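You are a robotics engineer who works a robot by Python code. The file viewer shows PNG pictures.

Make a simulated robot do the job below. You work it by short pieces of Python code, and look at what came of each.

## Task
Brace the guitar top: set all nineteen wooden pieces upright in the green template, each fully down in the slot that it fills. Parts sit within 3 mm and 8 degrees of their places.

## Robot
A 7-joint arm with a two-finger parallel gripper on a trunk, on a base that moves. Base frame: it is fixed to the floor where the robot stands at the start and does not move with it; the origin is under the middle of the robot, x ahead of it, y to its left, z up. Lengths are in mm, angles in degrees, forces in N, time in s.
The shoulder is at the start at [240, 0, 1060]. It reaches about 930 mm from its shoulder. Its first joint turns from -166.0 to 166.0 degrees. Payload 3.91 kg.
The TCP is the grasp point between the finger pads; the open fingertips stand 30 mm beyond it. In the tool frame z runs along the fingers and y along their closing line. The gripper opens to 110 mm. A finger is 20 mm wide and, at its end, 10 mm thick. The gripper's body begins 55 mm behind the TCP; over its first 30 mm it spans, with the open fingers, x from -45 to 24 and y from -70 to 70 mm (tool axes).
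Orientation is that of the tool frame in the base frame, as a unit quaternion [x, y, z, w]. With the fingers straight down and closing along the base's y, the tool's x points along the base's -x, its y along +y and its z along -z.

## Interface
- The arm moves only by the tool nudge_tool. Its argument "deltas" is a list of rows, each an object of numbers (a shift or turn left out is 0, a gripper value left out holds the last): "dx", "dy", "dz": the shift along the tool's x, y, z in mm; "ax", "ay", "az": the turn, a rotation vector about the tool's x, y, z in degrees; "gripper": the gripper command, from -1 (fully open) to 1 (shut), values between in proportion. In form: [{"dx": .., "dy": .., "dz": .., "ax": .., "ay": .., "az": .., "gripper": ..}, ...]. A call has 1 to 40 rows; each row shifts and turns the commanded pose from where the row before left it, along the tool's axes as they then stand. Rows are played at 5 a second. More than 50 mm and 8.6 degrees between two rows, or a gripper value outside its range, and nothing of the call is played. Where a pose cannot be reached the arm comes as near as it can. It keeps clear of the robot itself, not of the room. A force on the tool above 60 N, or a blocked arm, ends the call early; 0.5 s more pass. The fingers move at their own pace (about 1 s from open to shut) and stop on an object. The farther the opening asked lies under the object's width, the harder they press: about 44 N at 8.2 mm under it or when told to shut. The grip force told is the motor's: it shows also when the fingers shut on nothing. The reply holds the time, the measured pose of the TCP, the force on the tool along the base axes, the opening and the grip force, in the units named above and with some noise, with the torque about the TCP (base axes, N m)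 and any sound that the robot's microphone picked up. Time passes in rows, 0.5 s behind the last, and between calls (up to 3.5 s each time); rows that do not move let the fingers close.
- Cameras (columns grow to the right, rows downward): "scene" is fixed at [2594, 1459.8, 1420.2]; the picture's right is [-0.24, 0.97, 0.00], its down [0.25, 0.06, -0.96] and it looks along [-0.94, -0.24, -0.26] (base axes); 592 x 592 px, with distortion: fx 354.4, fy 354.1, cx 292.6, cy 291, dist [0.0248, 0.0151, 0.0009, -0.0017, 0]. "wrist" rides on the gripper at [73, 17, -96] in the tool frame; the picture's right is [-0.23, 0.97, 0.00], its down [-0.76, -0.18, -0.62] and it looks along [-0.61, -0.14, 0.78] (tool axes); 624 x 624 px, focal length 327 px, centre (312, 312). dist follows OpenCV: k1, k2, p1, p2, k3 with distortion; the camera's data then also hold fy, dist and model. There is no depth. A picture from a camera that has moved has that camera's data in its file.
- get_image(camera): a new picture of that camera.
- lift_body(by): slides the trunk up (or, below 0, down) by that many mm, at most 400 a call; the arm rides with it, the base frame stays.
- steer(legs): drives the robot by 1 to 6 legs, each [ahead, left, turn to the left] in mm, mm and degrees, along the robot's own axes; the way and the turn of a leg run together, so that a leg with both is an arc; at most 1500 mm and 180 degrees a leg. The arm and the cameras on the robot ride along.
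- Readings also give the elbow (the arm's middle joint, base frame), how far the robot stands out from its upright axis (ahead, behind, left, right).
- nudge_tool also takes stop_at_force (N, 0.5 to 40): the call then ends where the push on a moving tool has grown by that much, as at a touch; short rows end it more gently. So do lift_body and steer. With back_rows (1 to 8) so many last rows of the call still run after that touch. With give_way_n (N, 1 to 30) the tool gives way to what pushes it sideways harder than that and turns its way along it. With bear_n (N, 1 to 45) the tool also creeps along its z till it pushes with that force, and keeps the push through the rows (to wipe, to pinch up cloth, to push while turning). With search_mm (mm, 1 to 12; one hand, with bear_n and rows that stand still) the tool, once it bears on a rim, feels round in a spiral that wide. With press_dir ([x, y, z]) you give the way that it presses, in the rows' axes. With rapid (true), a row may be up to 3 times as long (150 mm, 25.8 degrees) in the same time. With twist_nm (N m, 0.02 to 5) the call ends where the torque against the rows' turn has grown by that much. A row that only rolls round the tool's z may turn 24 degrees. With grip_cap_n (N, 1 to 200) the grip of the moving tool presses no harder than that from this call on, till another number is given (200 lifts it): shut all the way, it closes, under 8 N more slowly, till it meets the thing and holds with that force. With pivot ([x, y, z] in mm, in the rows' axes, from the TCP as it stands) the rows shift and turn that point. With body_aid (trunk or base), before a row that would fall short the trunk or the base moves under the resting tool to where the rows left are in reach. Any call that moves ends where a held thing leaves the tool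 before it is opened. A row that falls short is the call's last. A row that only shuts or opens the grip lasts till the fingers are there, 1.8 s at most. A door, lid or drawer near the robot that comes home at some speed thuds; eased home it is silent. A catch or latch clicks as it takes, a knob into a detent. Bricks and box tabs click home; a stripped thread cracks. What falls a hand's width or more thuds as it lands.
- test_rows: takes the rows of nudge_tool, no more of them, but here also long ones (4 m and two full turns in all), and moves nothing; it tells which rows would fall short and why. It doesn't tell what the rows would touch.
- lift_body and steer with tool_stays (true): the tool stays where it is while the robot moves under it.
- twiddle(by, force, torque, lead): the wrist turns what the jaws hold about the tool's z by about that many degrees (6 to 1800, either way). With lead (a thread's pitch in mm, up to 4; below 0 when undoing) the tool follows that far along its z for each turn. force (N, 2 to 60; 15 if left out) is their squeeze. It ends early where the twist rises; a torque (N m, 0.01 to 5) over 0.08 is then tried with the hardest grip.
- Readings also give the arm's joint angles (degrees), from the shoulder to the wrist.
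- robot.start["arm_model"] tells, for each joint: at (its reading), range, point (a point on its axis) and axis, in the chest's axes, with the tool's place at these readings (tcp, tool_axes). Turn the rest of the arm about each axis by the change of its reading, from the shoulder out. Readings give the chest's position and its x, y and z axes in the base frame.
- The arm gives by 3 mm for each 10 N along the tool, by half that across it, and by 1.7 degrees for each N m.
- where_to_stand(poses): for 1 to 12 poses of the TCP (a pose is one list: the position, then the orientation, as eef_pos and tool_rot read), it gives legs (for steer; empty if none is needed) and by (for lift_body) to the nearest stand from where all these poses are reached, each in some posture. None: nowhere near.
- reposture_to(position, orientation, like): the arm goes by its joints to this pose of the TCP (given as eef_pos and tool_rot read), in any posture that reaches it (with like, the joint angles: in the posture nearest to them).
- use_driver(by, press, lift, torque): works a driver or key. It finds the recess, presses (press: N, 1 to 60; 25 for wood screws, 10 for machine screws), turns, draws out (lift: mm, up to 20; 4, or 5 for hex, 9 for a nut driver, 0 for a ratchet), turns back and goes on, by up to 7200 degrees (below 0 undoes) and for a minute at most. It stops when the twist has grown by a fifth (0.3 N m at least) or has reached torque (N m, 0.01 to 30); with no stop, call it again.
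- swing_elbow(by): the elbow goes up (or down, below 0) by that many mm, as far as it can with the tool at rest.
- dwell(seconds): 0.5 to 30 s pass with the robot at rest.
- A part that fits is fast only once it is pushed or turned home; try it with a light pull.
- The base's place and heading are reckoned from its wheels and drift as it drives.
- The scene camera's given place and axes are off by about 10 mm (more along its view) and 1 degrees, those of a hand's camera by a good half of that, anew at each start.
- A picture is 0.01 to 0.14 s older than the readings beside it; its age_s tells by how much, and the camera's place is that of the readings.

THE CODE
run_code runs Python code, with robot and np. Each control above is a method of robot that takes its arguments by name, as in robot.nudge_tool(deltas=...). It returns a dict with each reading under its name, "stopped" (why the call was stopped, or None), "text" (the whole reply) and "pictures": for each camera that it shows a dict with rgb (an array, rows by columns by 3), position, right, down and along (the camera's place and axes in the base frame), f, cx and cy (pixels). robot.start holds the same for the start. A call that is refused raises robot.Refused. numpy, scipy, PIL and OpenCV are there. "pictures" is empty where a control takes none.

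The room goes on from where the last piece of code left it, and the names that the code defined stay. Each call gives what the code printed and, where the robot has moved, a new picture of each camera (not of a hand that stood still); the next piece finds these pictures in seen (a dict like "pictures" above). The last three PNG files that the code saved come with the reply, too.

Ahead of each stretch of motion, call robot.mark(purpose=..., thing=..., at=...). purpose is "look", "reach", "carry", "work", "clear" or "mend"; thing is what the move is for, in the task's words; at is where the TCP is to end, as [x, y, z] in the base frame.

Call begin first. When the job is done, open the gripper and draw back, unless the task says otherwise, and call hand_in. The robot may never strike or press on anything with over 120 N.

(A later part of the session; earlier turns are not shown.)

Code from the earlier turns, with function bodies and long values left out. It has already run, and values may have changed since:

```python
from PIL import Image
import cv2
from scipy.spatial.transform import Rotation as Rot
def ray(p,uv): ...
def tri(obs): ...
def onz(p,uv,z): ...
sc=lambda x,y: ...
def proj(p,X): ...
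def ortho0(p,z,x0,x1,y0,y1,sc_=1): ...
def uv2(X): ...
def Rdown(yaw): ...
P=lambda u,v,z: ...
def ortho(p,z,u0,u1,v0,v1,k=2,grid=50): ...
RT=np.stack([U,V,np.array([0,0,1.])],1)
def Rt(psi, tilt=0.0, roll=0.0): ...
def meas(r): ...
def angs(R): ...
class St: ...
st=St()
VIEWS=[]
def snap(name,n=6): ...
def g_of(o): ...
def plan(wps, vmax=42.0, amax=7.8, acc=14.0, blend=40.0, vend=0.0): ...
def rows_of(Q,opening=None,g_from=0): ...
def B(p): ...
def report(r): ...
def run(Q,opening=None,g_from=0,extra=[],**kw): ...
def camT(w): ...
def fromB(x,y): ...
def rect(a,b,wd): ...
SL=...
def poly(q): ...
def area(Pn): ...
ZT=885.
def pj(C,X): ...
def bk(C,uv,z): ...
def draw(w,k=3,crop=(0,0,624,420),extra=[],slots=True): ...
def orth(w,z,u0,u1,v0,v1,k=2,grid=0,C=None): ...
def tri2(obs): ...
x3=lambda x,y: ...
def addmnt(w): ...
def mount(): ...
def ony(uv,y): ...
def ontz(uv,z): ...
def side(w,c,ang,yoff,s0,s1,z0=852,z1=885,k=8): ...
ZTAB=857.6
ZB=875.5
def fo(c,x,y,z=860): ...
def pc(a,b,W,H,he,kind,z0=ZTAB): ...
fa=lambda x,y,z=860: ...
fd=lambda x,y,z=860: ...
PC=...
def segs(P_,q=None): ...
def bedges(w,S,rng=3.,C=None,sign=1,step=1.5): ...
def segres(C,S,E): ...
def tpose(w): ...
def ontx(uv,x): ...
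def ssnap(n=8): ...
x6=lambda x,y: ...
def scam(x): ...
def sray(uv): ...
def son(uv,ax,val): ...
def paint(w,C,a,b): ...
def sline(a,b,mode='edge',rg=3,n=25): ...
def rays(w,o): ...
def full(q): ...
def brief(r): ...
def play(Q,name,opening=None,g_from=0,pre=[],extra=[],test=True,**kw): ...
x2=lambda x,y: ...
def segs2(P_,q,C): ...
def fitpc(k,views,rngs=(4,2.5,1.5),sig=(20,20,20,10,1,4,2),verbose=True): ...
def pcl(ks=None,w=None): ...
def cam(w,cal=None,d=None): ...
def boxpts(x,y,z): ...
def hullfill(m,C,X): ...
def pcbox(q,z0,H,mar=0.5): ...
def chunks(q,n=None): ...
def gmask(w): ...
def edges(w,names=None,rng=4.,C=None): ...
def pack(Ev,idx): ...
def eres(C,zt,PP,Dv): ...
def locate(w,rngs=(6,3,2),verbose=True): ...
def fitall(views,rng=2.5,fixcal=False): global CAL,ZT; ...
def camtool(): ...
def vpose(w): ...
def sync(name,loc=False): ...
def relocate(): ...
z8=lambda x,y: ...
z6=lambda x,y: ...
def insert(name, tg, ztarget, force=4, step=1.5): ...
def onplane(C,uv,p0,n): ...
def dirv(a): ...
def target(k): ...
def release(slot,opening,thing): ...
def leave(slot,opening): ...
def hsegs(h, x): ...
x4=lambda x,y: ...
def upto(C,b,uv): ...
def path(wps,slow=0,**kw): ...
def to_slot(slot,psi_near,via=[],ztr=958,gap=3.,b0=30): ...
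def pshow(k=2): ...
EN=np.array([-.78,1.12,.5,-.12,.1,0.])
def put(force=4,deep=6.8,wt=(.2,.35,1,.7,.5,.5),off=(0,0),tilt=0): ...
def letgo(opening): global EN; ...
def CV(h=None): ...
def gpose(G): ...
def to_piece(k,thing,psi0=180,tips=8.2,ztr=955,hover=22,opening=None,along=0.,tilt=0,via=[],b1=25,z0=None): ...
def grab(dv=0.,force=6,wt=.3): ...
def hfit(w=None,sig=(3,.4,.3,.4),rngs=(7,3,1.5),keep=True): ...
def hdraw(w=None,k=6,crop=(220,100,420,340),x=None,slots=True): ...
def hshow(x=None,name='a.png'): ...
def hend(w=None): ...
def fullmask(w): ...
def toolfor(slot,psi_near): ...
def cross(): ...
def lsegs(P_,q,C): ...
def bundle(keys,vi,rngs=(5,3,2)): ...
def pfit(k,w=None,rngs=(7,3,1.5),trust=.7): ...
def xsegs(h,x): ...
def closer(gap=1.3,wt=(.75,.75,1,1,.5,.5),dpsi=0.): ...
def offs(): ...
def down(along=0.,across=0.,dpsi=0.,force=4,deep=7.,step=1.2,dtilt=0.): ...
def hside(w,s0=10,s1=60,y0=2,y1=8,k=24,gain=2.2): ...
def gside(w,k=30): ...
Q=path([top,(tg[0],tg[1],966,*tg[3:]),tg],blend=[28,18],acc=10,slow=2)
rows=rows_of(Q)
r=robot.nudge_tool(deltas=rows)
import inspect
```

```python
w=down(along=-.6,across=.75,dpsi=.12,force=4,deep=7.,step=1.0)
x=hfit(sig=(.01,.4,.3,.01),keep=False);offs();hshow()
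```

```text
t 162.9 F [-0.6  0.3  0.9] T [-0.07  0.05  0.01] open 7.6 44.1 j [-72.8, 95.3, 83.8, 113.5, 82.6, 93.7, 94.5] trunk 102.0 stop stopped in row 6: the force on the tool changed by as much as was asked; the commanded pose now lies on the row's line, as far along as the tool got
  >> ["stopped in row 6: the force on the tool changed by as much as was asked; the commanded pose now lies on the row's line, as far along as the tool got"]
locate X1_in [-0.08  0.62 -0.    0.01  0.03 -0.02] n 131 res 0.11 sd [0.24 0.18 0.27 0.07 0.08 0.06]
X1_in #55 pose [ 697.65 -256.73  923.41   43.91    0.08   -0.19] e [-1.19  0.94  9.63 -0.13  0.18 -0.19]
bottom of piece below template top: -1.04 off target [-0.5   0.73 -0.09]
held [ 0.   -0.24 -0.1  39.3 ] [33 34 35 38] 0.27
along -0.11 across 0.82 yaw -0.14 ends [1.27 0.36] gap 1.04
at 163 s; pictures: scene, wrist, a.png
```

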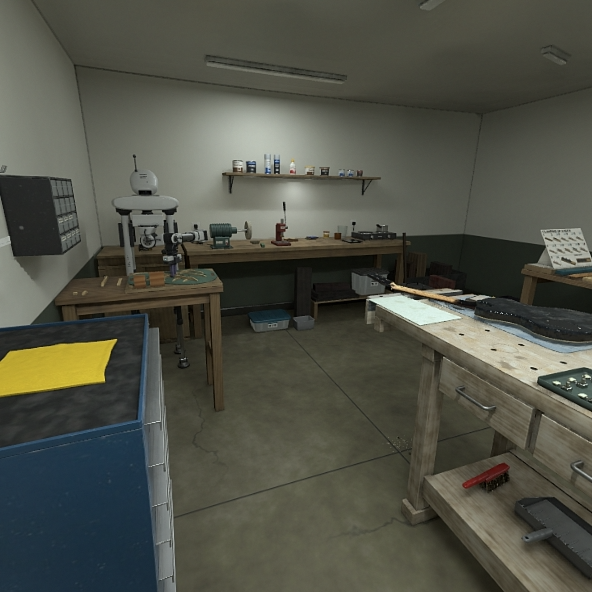

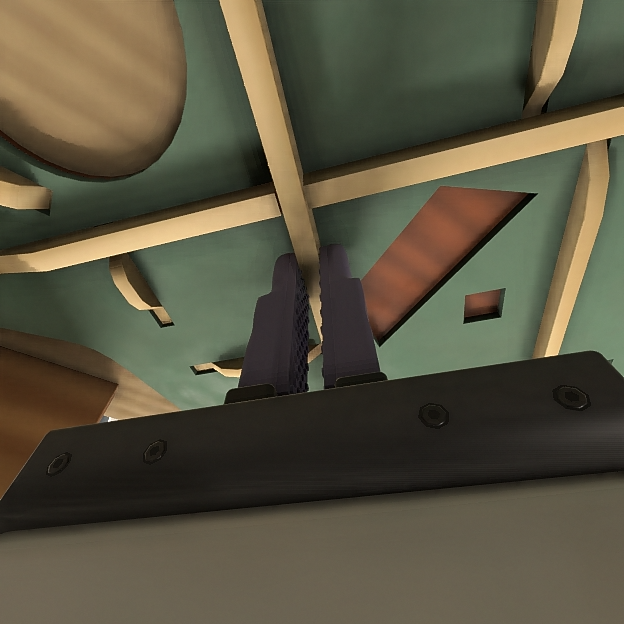

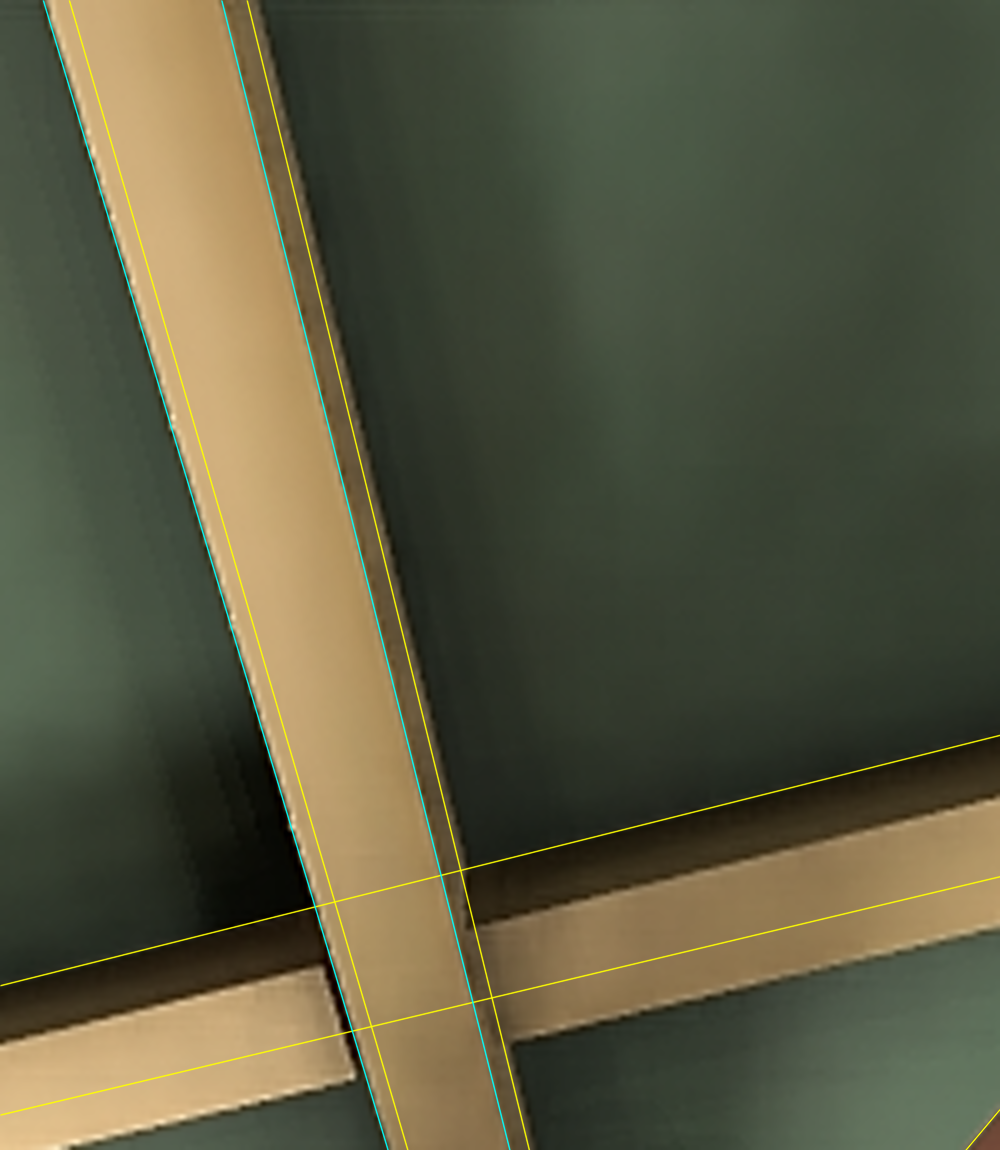

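```python
tg=st.x.copy();tg[:2]+=Rt(st.x[3]).apply([0.05,-.55,0])[:2];tg[3]+=.1
c=tg-st.e;z0=st.p[2];z1=ZT-7+st.zb-1.0;e0=st.e.copy()
Q=[np.r_[c[:2],z0+.2,c[3:]]]*2+[np.r_[c[:2],z,c[3:]] for z in np.linspace(z0,z1,10)[1:]]
r=robot.nudge_tool(deltas=rows_of(np.array(Q)),stop_at_force=4);st.r=r
st.p=Q[-1][:3].copy();st.a=Q[-1][3:].copy();st.R=Rt(*st.a);brief(r)
w=sync('X1_in2',loc=True)
if r['stopped']:
    Fz=r['contact_force'][2];st.p[2]=st.x[2]-e0[2]-Fz*.4;st.e=st.x-np.r_[st.p,st.a]
x=hfit(sig=(.01,.4,.3,.01),keep=False);offs();hshow()
```

```text
t 165.7 F [-0.8 -0.1  1. ] T [ 0.03 -0.04  0.02] open 7.6 44.4 j [-72.7, 95.1, 84.3, 113.6, 83.2, 93.3, 94.3] trunk 102.0 stop stopped in row 11: the force on the tool changed by as much as was asked; the commanded pose now lies on the row's line, as far along as the tool got
  >> ["stopped in row 11: the force on the tool changed by as much as was asked; the commanded pose now lies on the row's line, as far along as the tool got"]
locate X1_in2 [-0.53 -0.41  0.57  0.01  0.01  0.01] n 130 res 0.12 sd [0.22 0.18 0.31 0.08 0.07 0.06]
X1_in2 #56 pose [ 698.31 -257.38  918.56   43.91   -0.07   -0.23] e [-0.87  0.73  4.19 -0.23  0.03 -0.23]
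held [ 0.   -0.23 -0.1  39.3 ] [34 34 36 38] 0.24
along -0.13 across -0.11 yaw -0.14 ends [ 0.35 -0.57] gap -3.81
at 166 s; pictures: scene, wrist, a.png
```

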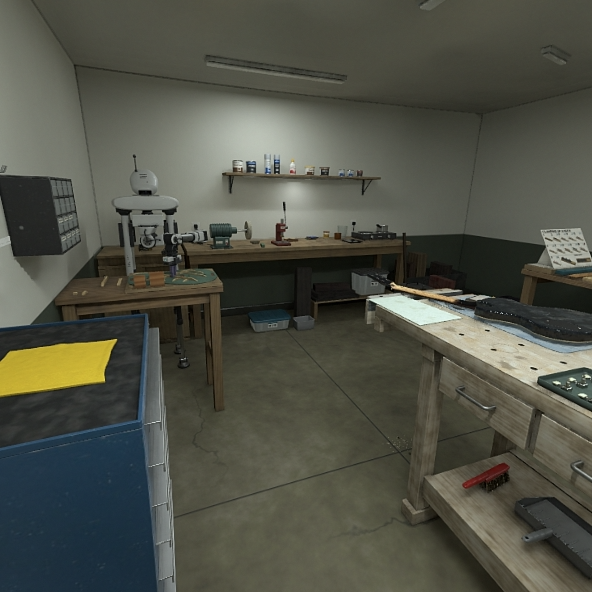

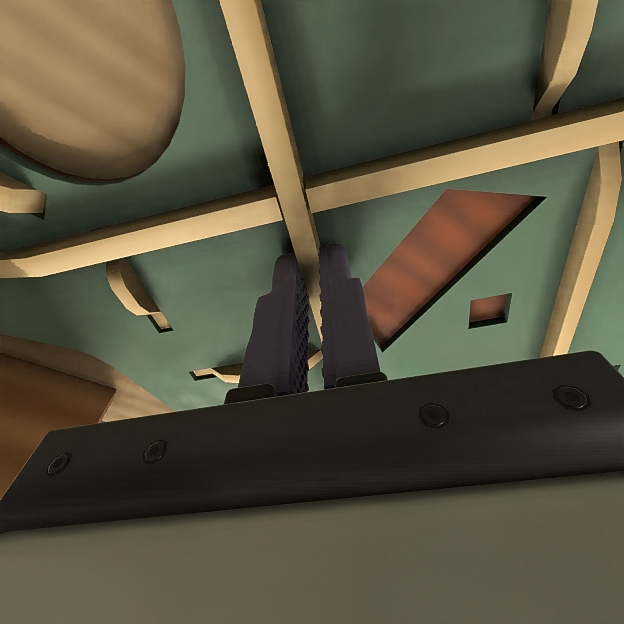

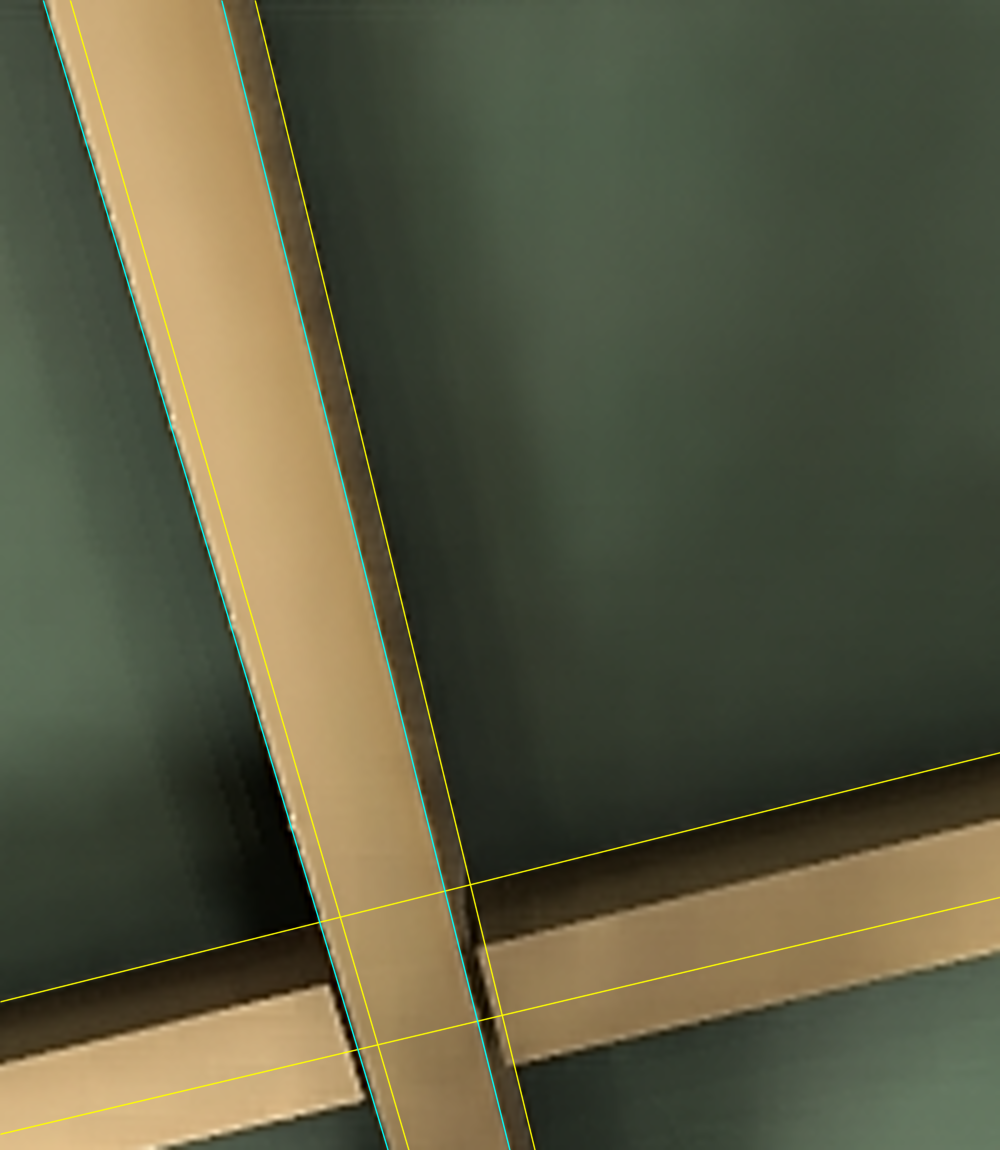

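```python
print({k:(v['q'].round(1),v['kind'],v['z0']) for k,v in PC.items()})
print(SL.keys())
for i,w_ in enumerate(VIEWS):
    uv=pj(cam(w_),np.array([505,-463,ZB+7.]))
    if 0<uv[0]<624 and 0<uv[1]<420: print(i,w_['name'],uv.round(),np.linalg.norm(cam(w_)[0]-[505,-463,ZB]).round() if isinstance(cam(w_),tuple) else '')
```

```text
{'flat': (array([ 631.1, -566.4,   -0.4,  170.5,   17.6,    7.4,    8.3]), 'box', 857.6), 'hb': (array([ 836.8, -720.6,  -10.6,   59.5,   10.7,   13.3,    1.5]), 'arch', 857.6), 'trans': (array([ 580.6, -647.9,   -2.1,  229.4,   11.9,   16.3,    4.9]), 'long', 857.6), 'XB': (array([ 665.8, -800. ,   -0.9,  364.8,    8.9,   17.5,    4. ]), 'long', 857.6), 'c1': (array([ 832.1, -764. ,   -6.9,   17.6,   17.4,   11.4,   11. ]), 'box', 857.6), 'c2': (array([ 847.7, -493.5,    5.2,   17.4,   17.5,   12.3,   11. ]), 'box', 875.5), 'neck': (array([ 853., -446.,   89.,   57.,   25.,   60.,   60.]), 'box', 875.5), 'tail': (array([ 853., -358.,   89.,   75.,   15.,   70.,   70.]), 'box', 875.5)}
dict_keys(['tail', 'd1', 'd2', 'X1', 'X2', 'f1', 'f2', 'f3', 'f4', 's1', 's2', 'h1', 'h2', 'trans', 'flat', 'neck', 't1', 't2', 'bridge'])
0 A [429.  69.] 344.0
1 B [ 88. 128.] 441.0
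3 D [233. 408.] 435.0
22 sA_hov [ 72. 298.] 200.0
23 sA_grip [ 43. 329.] 186.0
26 sB_hov [ 19. 309.] 224.0
at 166 s; pictures: none, as the robot has not moved
```

```python
ims=[]
for i in (0,1,22,23,26):
    w_=VIEWS[i];uv=pj(cam(w_),np.array([505,-463,ZB+7.]));x0=int(np.clip(uv[0]-90,0,624-180));y0=int(np.clip(uv[1]-90,0,624-180))
    ims.append(cv2.resize(w_['rgb'][y0:y0+180,x0:x0+180],None,fx=3,fy=3,interpolation=cv2.INTER_CUBIC));print(i,x0,y0,cam(w_)[0].round())
ims.append(np.zeros_like(ims[0]))
Image.fromarray(np.vstack([np.hstack(ims[:3]),np.hstack(ims[3:])])).save('a.png')
```

```text
0 338 0 [ 473. -551. 1207.]
1 0 38 [ 592. -232. 1241.]
22 0 208 [ 570. -596. 1010.]
23 0 239 [ 570. -597.  988.]
26 0 219 [ 566. -630. 1011.]
at 166 s; pictures: a.png
```

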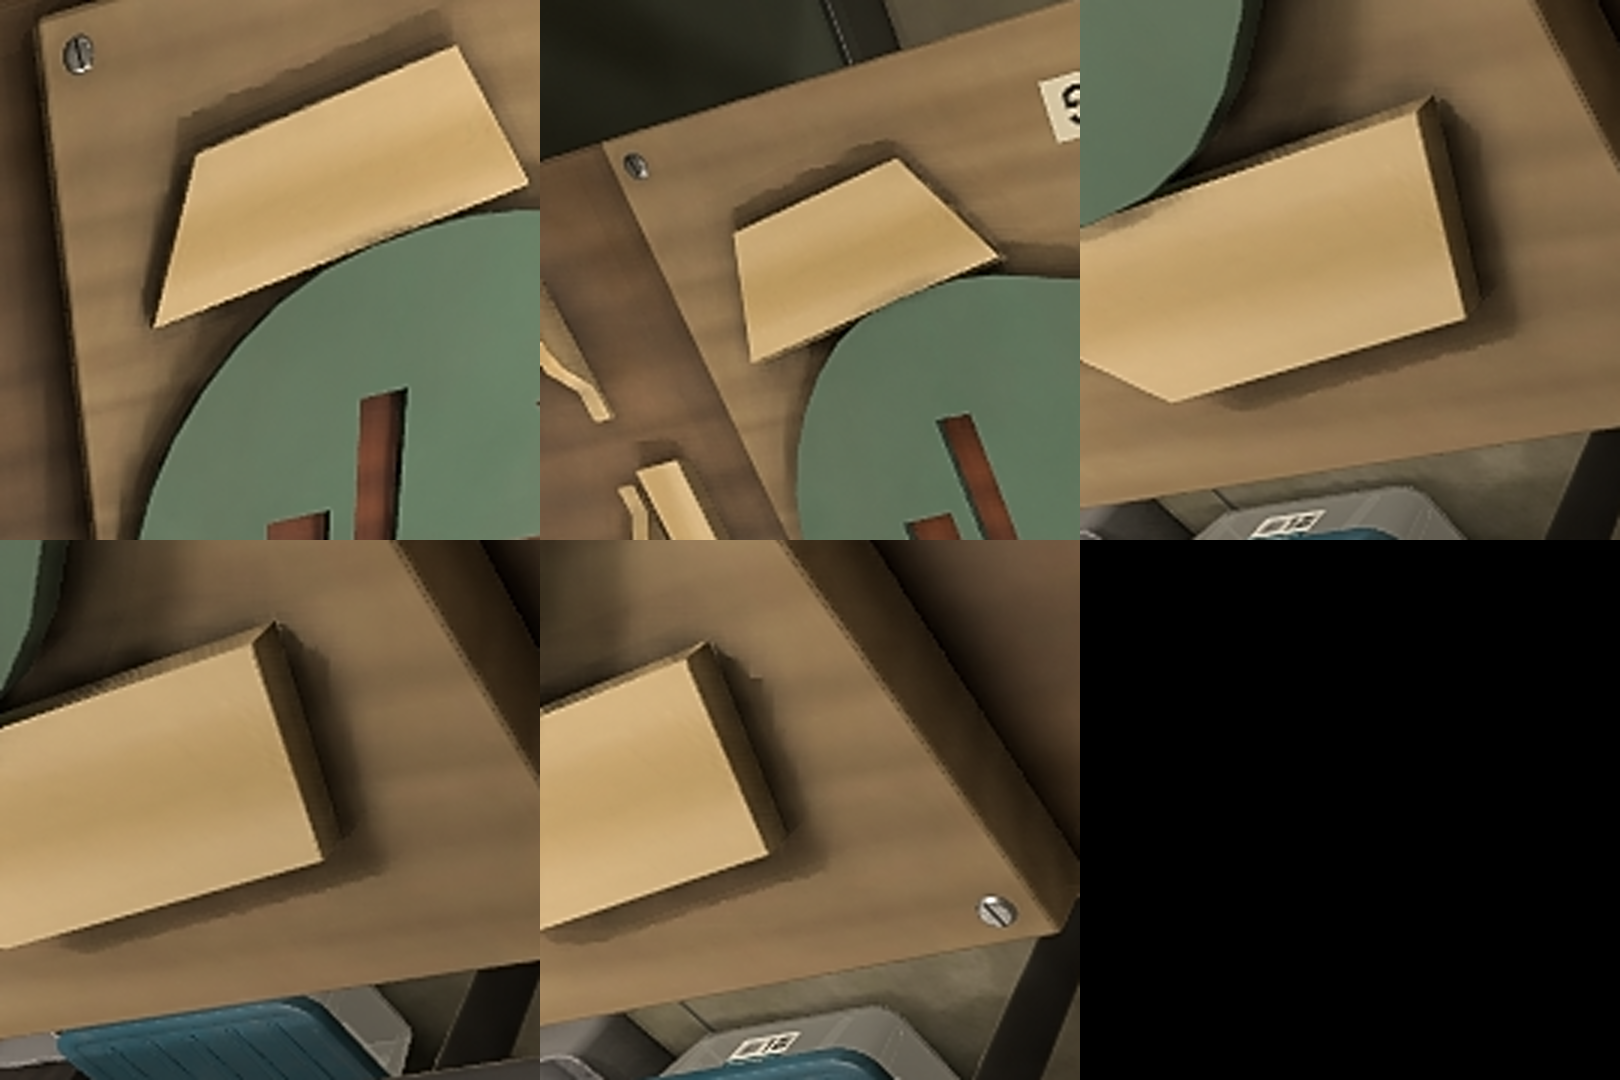

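```python
def tzsegs(P_,q,C=None):
    # q=[u,v,ang,L(long side),W,H,Ls(short side)]; long side toward local +y
    L,Wd,H,Ls=q[3]/2,q[4]/2,q[5],q[6]/2
    Pn=np.array([(L,Wd,H),(-L,Wd,H),(-Ls,-Wd,H),(Ls,-Wd,H)]);S=[]
    for i in (3,1,0,2):
        a,b=Pn[i],Pn[(i+1)%4];e=(b-a)/np.linalg.norm(b-a);S.append((a,b,np.array([e[1],-e[0],0])))
    S=np.array(S,float)@Rot.from_euler('z',q[2],degrees=True).as_matrix().T;S[:,:2]+=np.r_[q[:2],P_['z0']];return S
w0=VIEWS[0];c=bk(cam(w0),np.array([[338+153/3,328/3],[338+528/3,184/3],[338+457/3,45/3],[338+196/3,155/3]])-.33,ZB+8);print(c.round(1))
ctr=c.mean(0);e=c[0]-c[1];ang=np.degrees(np.arctan2(e[1],e[0]));print(ctr,ang)
PC['bridge']=dict(q=np.array([ctr[0],ctr[1],ang,np.linalg.norm(e),35,8,np.linalg.norm(c[2]-c[3])]),kind='trap',z0=ZB,sf=tzsegs)
E=fitpc('bridge',[VIEWS[i] for i in (0,1,22,23,26)],sig=(20,20,20,10,4,4,10))
im=[orth(VIEWS[i],ZT,460,580,-530,-390,k=6,grid=10) for i in (0,1)]
Image.fromarray(np.hstack(im)).save('a.png')
Image.fromarray(np.hstack([draw(VIEWS[22],5,(0,208,180,388),extra=pcl(['bridge'],VIEWS[22])),draw(VIEWS[0],5,(338,0,518,180),extra=pcl(['bridge'],VIEWS[0]))])).save('b.png')
```

```text
[[ 525.  -496.7  883.5]
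 [ 515.5 -398.5  883.5]
 [ 482.8 -419.1  883.5]
 [ 489.2 -482.4  883.5]]
[ 503.10300208 -449.17571005  883.5       ] -84.48718375809307
bridge [ 503.17 -448.48  -84.48  100.01   34.84    5.21   64.42] [154, 154, 109, 89, 75] 0.29
at 166 s; pictures: a.png, b.png
```

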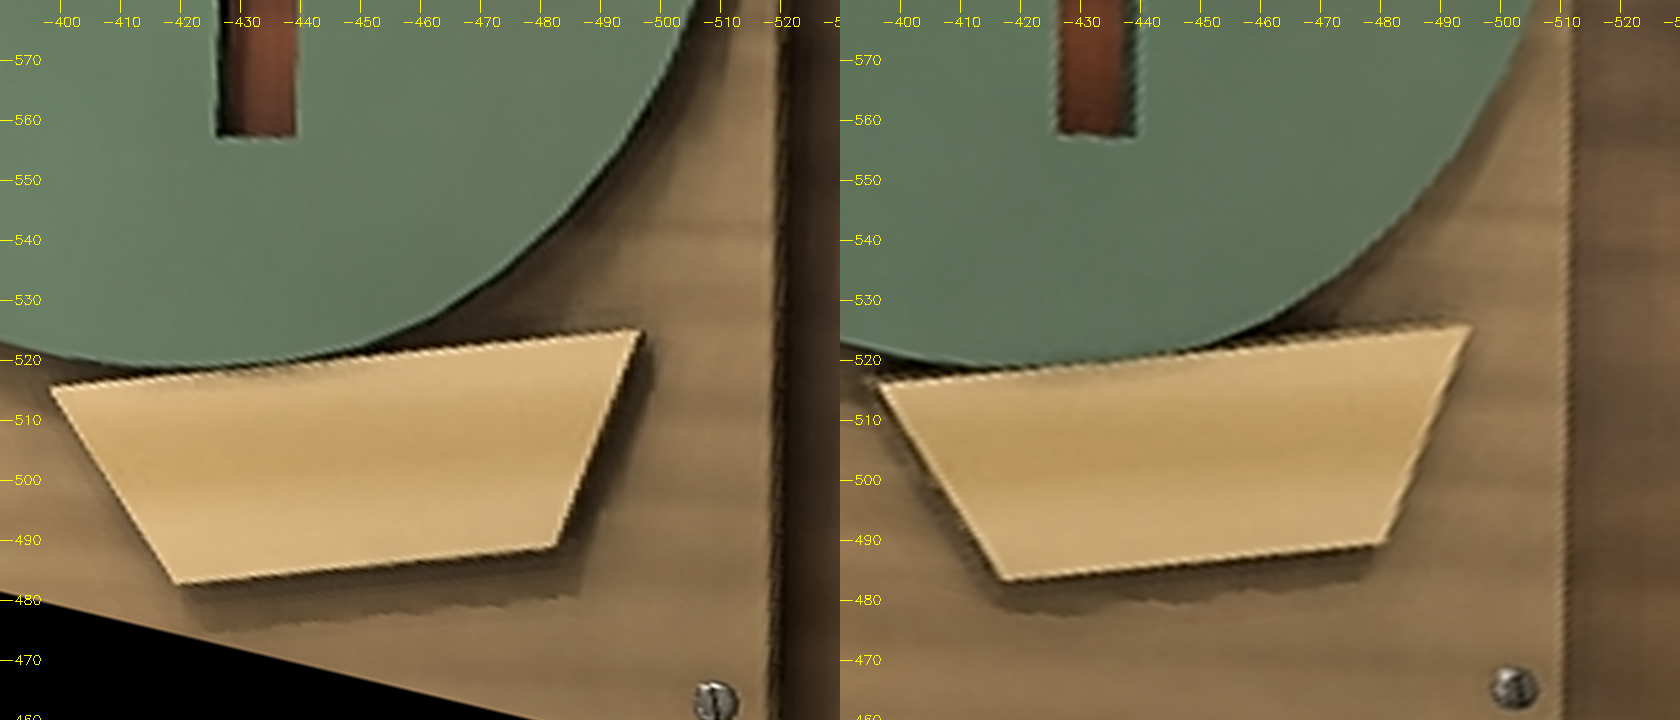

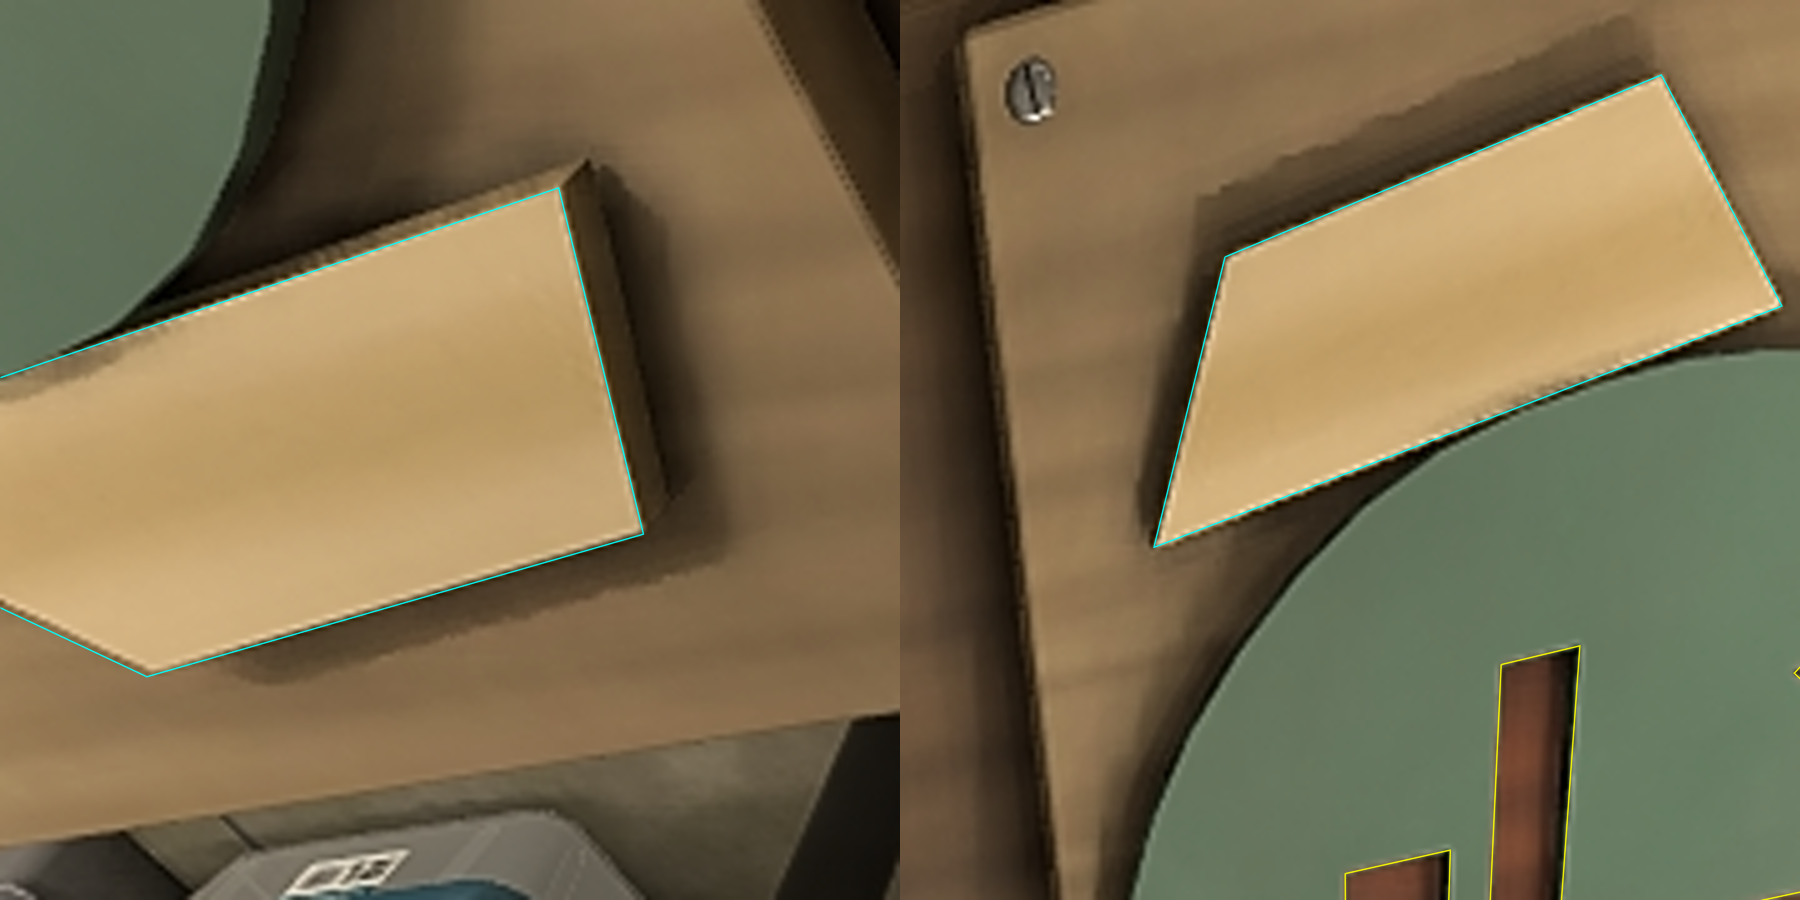

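```python
C22=cam(VIEWS[22])
top=np.array([559/5,208+188/5])-.4;bot=np.array([590/5,208+160/5])-.4
pb=bk(C22,bot,ZB);print([ (H_,np.linalg.norm(bk(C22,top,ZB+H_)[:2]-pb[:2]).round(2)) for H_ in (4,4.5,5,5.5,6,6.5,7)])
BRT=np.array([676.04,-212.75,-.88,102,36.3])
del PC['XB'];letgo(16)
w=to_piece('bridge','bridge plate',psi0=180,tips=7.4,ztr=950,hover=14,opening=4)
locate(w);pfit('bridge');pshow()
```

```text
[(4, np.float64(1.33)), (4.5, np.float64(0.91)), (5, np.float64(0.5)), (5.5, np.float64(0.12)), (6, np.float64(0.37)), (6.5, np.float64(0.78)), (7, np.float64(1.2))]
t 166.4 F [-0.7  1.1  0.6] T [0.01 0.01 0.01] open 15.7 0.0 j [-72.7, 95.1, 84.4, 113.7, 83.2, 93.3, 94.3] trunk 102.0 stop None
  >> ['mean force: [-0.22, 0.13, -0.02]']
EN [-0.85  0.52  0.5  -0.12  0.1   0.  ]
Traceback (most recent call last):
  File "code80", line 6, in <module>
    w=to_piece('bridge','bridge plate',psi0=180,tips=7.4,ztr=950,hover=14,opening=4)
  File "code59", line 12, in to_piece
    w=play(Q,k+'_hov',opening=opening,g_from=4)
  File "code22", line 15, in play
    if 'every row is in reach' not in t: raise RuntimeError(t)
                                         ^^^^^^^^^^^^^^^^^^^^^
RuntimeError: would fall short: row 9, 10 (row 9: joint 4 at its end (1 is at the shoulder); short by 11.0 mm and 2.0 degrees; the last pose is in reach with the trunk moved by -50.0 mm; with body_aid the robot looks for a place from which the rows are in reach)
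at 166 s; pictures: scene, wrist
```

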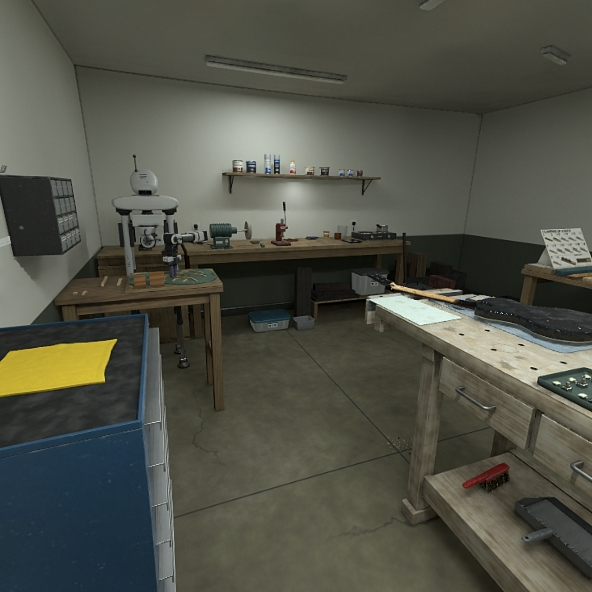

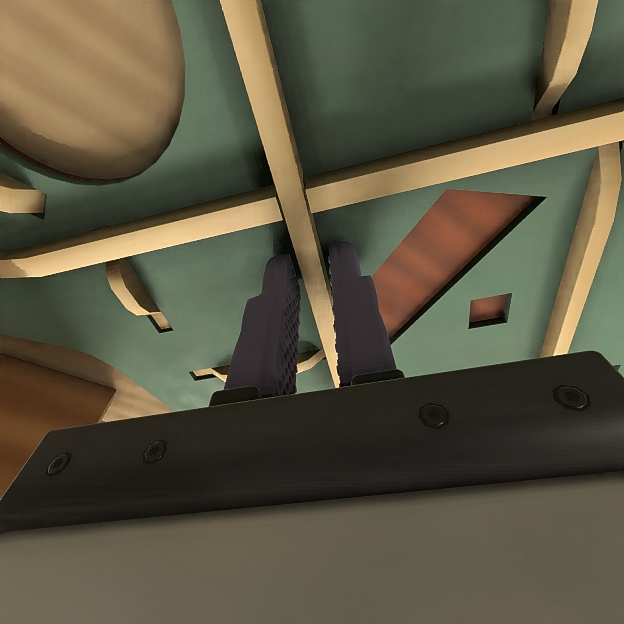

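```python
r=st.r
AM=robot.start['arm_model']
def fkp(j):
    pts=np.array(AM['point']+[AM['tcp']],float);ax=np.array(AM['axis'],float);R=np.array(AM['tool_axes'],float).T
    for i in range(7):
        Ri=Rot.from_rotvec(ax[i]/np.linalg.norm(ax[i])*(j[i]-AM['at'][i]),degrees=True).as_matrix()
        pts[i+1:]=(pts[i+1:]-pts[i])@Ri.T+pts[i];ax[i+1:]=ax[i+1:]@Ri.T;R=Ri@R
    return pts,R
for j4 in (147,143,140,135,130,113.7,60,30):
    p,_=fkp([0,90,90,j4,90,90,90]);print(j4,np.linalg.norm(p[5]-p[1]).round())
sh=RT.T@(np.array(r['chest position'])+100*np.array(r['chest axes'][0]));print('shoulder',sh.round())
P={'plate slid':(484,-450,908),'plate':(503,-448,913),'flat':(631,-566,893),'trans':(610,-648,897),'hb':(775,-712,885),'c1':(775,-755,885),'tailpick':(856,-356,1010),'tailslot':(679,-18,1010)}
for dz in(0,-100,-120,-140,-160): print(dz,{k:int(np.linalg.norm(np.array(v)+[0,0,205]-sh-[0,0,dz])) for k,v in P.items()})
def pose7(q): 
    q=full(q);return list(RT@q[:3])+list((Rot.from_matrix(RT)*Rt(*q[3:])).as_quat())
print(robot.where_to_stand(poses=[pose7((484,-450,908,95.5)),pose7((503,-448,913,95.5)),pose7((676,-213,910,179))])['text'])
Image.fromarray(np.hstack([orth(VIEWS[i],ZTAB,330,560,-700,-200,k=1.5,grid=20) for i in (0,1)])).save('a.png')
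g=robot.get_image(camera='scene')['pictures']['scene']['rgb'];Image.fromarray(cv2.resize(g[140:380,50:260],None,fx=5,fy=5,interpolation=cv2.INTER_CUBIC)).save('b.png')
```

```text
147 272.0
143 295.0
140 313.0
135 341.0
130 368.0
113.7 453.0
60 659.0
30 714.0
shoulder [ 265. -377. 1065.]
0 {'plate slid': 235, 'plate': 253, 'flat': 412, 'trans': 440, 'hb': 610, 'c1': 635, 'tailpick': 609, 'tailslot': 567}
-100 {'plate slid': 273, 'plate': 291, 'flat': 432, 'trans': 459, 'hb': 622, 'c1': 646, 'tailpick': 641, 'tailslot': 602}
-120 {'plate slid': 285, 'plate': 302, 'flat': 439, 'trans': 465, 'hb': 626, 'c1': 650, 'tailpick': 649, 'tailslot': 610}
-140 {'plate slid': 297, 'plate': 314, 'flat': 446, 'trans': 472, 'hb': 631, 'c1': 655, 'tailpick': 658, 'tailslot': 619}
-160 {'plate slid': 310, 'plate': 326, 'flat': 454, 'trans': 480, 'hb': 637, 'c1': 660, 'tailpick': 667, 'tailslot': 629}
legs: []
by: -100.0
at 166 s; pictures: scene, wrist, a.png, b.png
```

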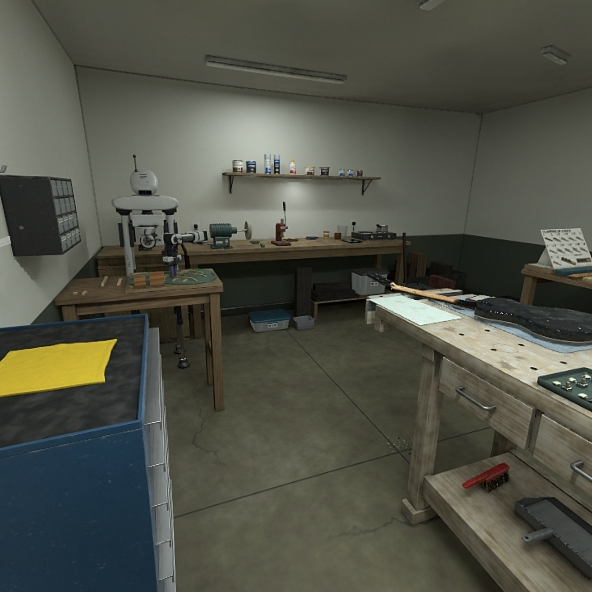

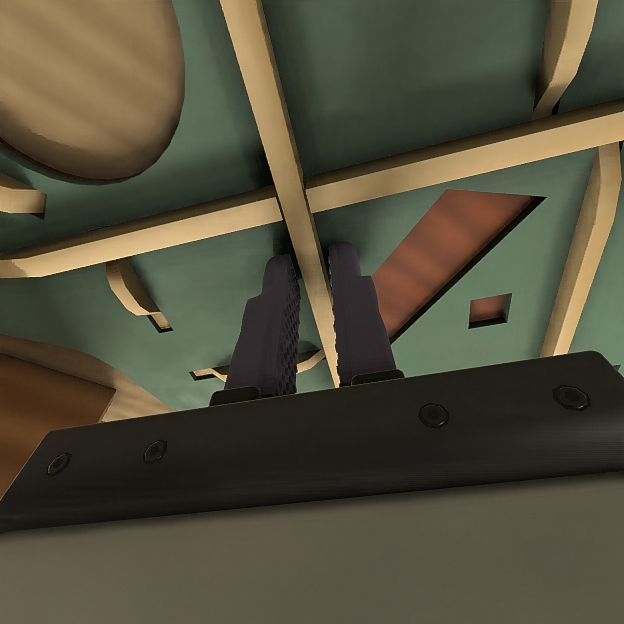

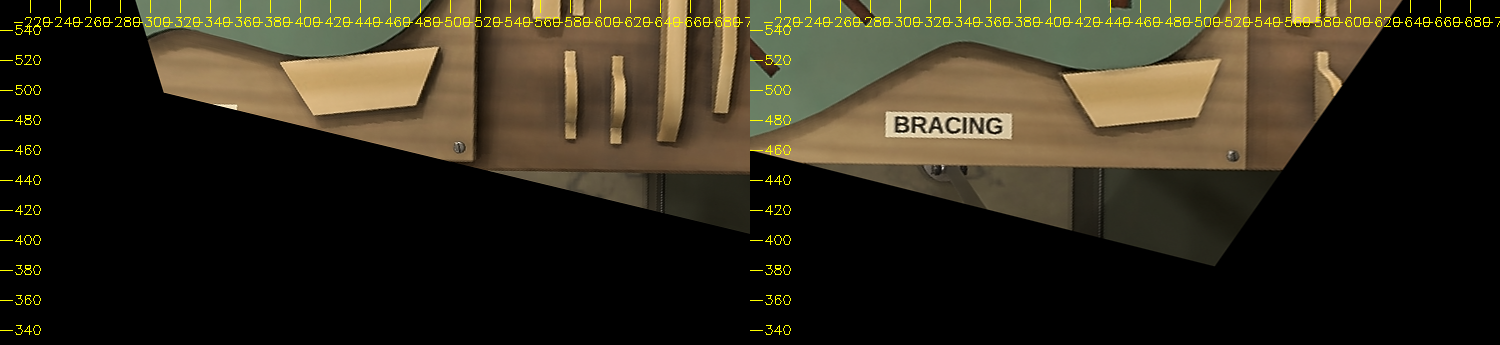

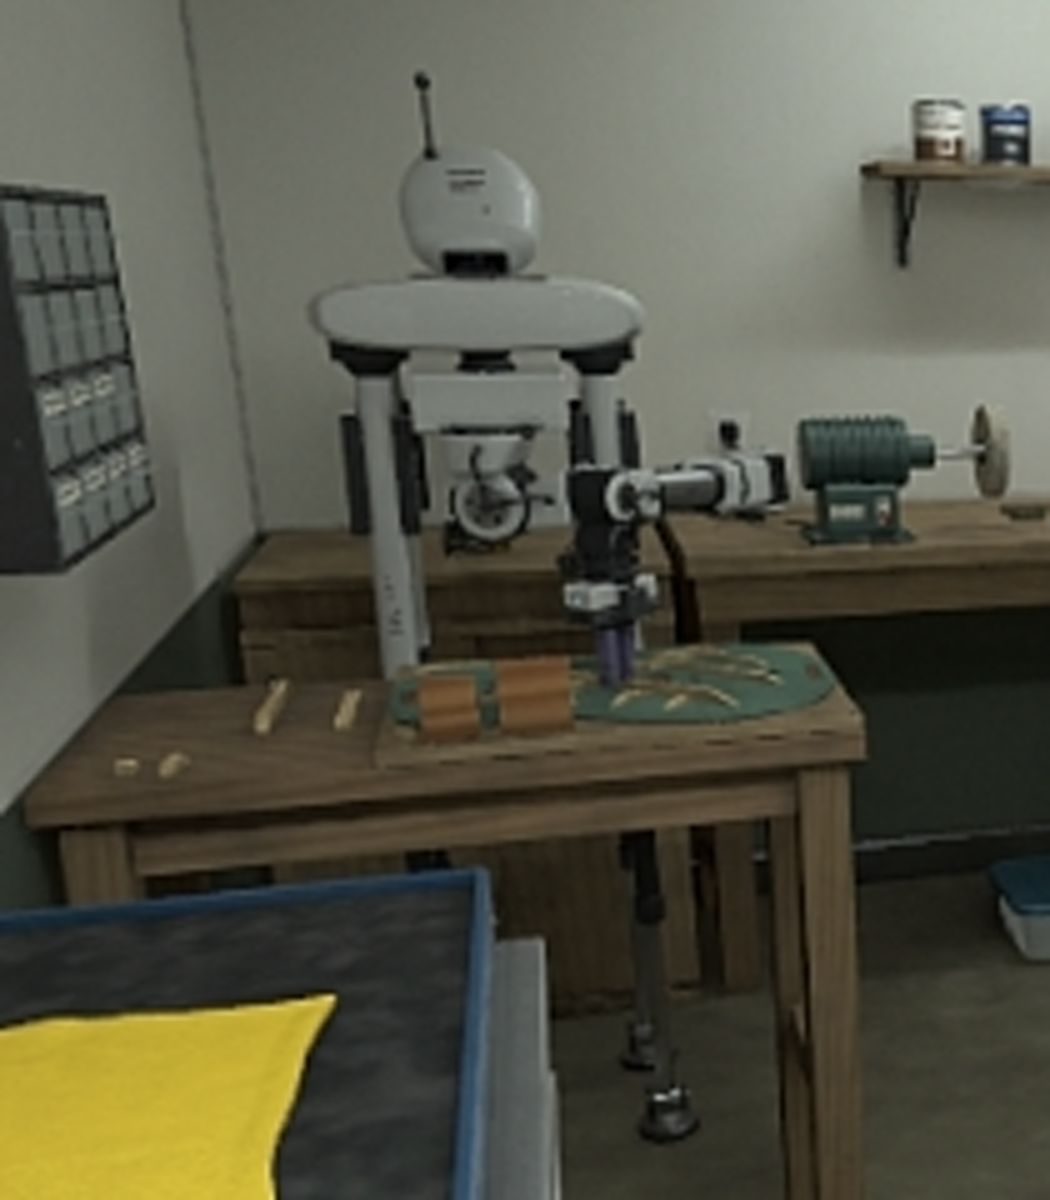

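```python
PC['bridge']['q'][5]=5.5
st.gr=dict(k='bridge',psi0=180,tips=7.2,along=0,thing='bridge plate',tilt=0);g=gpose(st.gr);x=np.r_[st.p,st.a]+EN
g[:2]+=dirv(PC['bridge']['q'][2]+90)*-1.5
robot.mark(purpose='reach',thing='bridge plate',at=B(g))
Q=path([(x[0],x[1],962,*x[3:]),g+[0,0,14+130,0,0,0]],blend=[22],acc=12)
w=play(Q,'bridge_high',opening=4,g_from=3);locate(w);print(st.r['elbow'],st.r['chest position'])
pshow()
```

```text
t 169.3 F [0.2 0.5 0.1] T [ 0.01  0.01 -0.01] open 3.3 0.1 j [-63.6, 111.1, 55.4, 139.5, 50.3, 94.4, 0.2] trunk 102.0 stop None
bridge_high #57 pose [ 500.91 -447.77 1055.93   95.4    -0.24   -0.15] e [-1.23  1.4  -0.27 -0.24 -0.14 -0.15]
locate bridge_high [-0.32 -0.32  0.92  0.04 -0.07 -0.01] n 629 res 0.17 sd [0.44 0.22 0.39 0.05 0.09 0.03]
[413.9, 180.1, 1213.9] [355.7, -206.7, 1066.1]
at 169 s; pictures: scene, wrist, a.png
```

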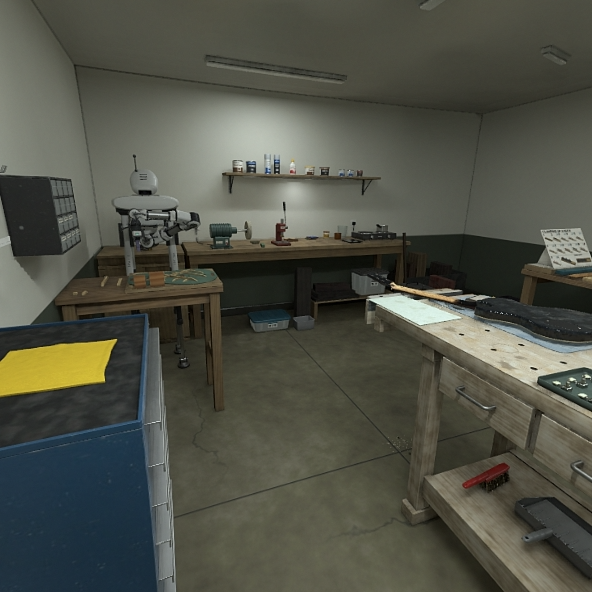

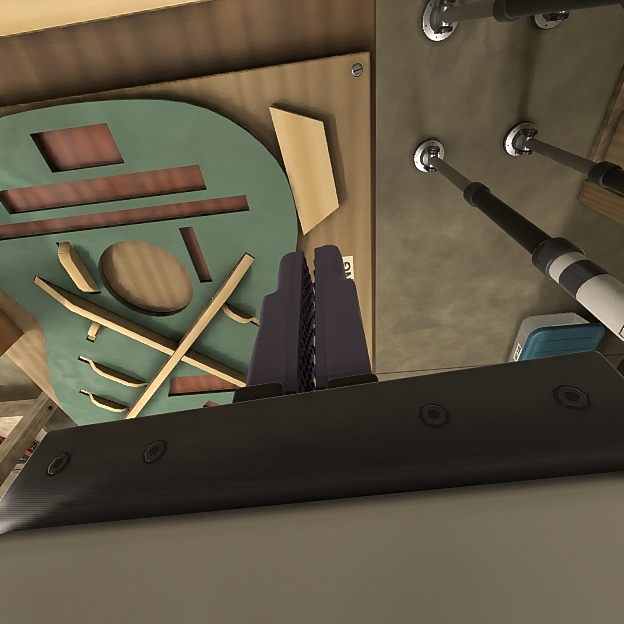

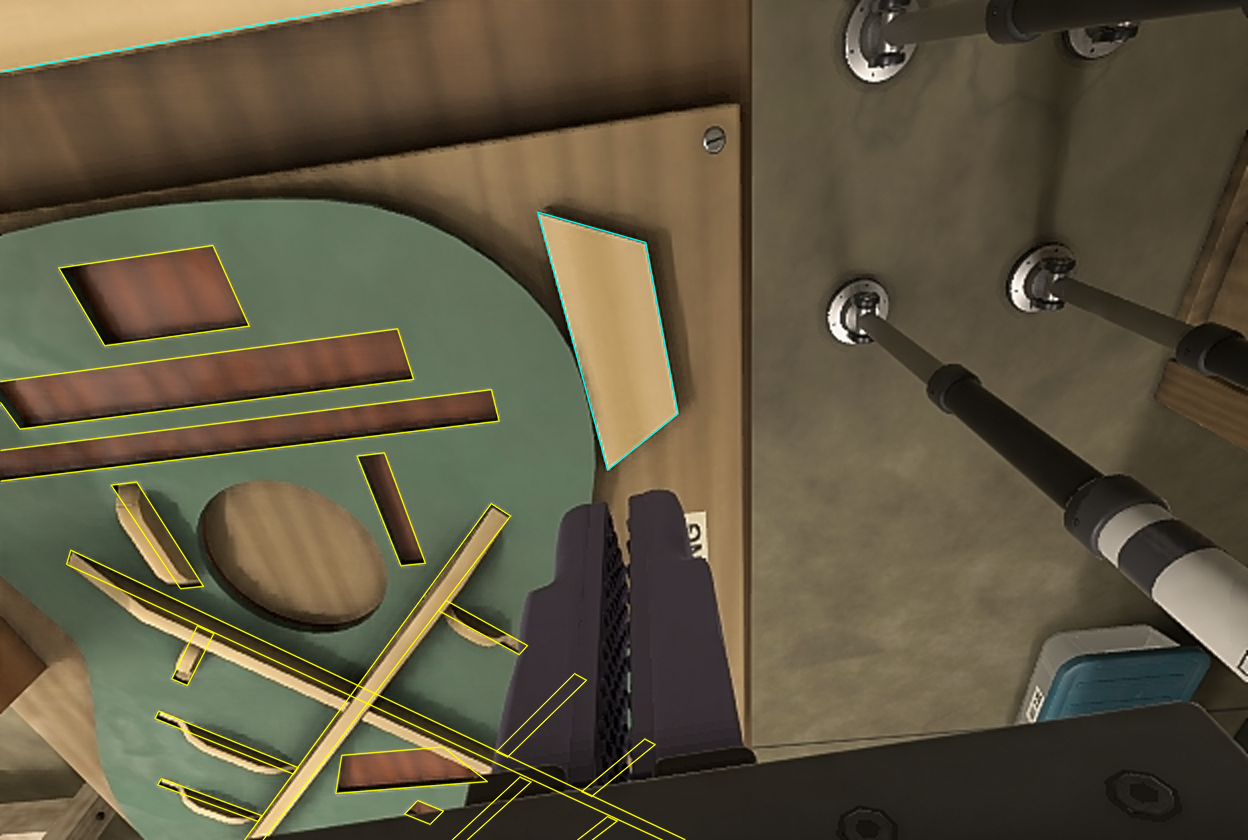

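```python
st.x=vpose(st.w)
r=robot.lift_body(by=-130);st.r=r;brief(r);st.p[2]-=130;print(r['elbow'],r['chest position'])
w=sync('bridge_hov',loc=True);pfit('bridge');pshow()
```

```text
t 171.3 F [-0.1 -0.9 -0.6] T [ 0.01  0.01 -0.01] open 3.3 0.0 j [-63.7, 111.2, 55.2, 139.3, 50.0, 94.4, 0.4] trunk 232.0 stop None
[412.4, 182.1, 1084.2] [355.2, -205.7, 934.6]
locate bridge_hov [-0.81 -0.49  0.93  0.01  0.01 -0.04] n 242 res 0.17 sd [0.27 0.25 0.37 0.07 0.07 0.06]
bridge_hov #58 pose [ 501.05 -448.24  927.36   95.36   -0.22   -0.09] e [-1.1   0.93  1.16 -0.28 -0.12 -0.09]
bridge [ 503.27 -448.08  -84.38  100.07   34.84    5.54   64.35] [89] 0.14
fit-map [0.1  0.39 0.09]
at 171 s; pictures: scene, wrist, a.png
```

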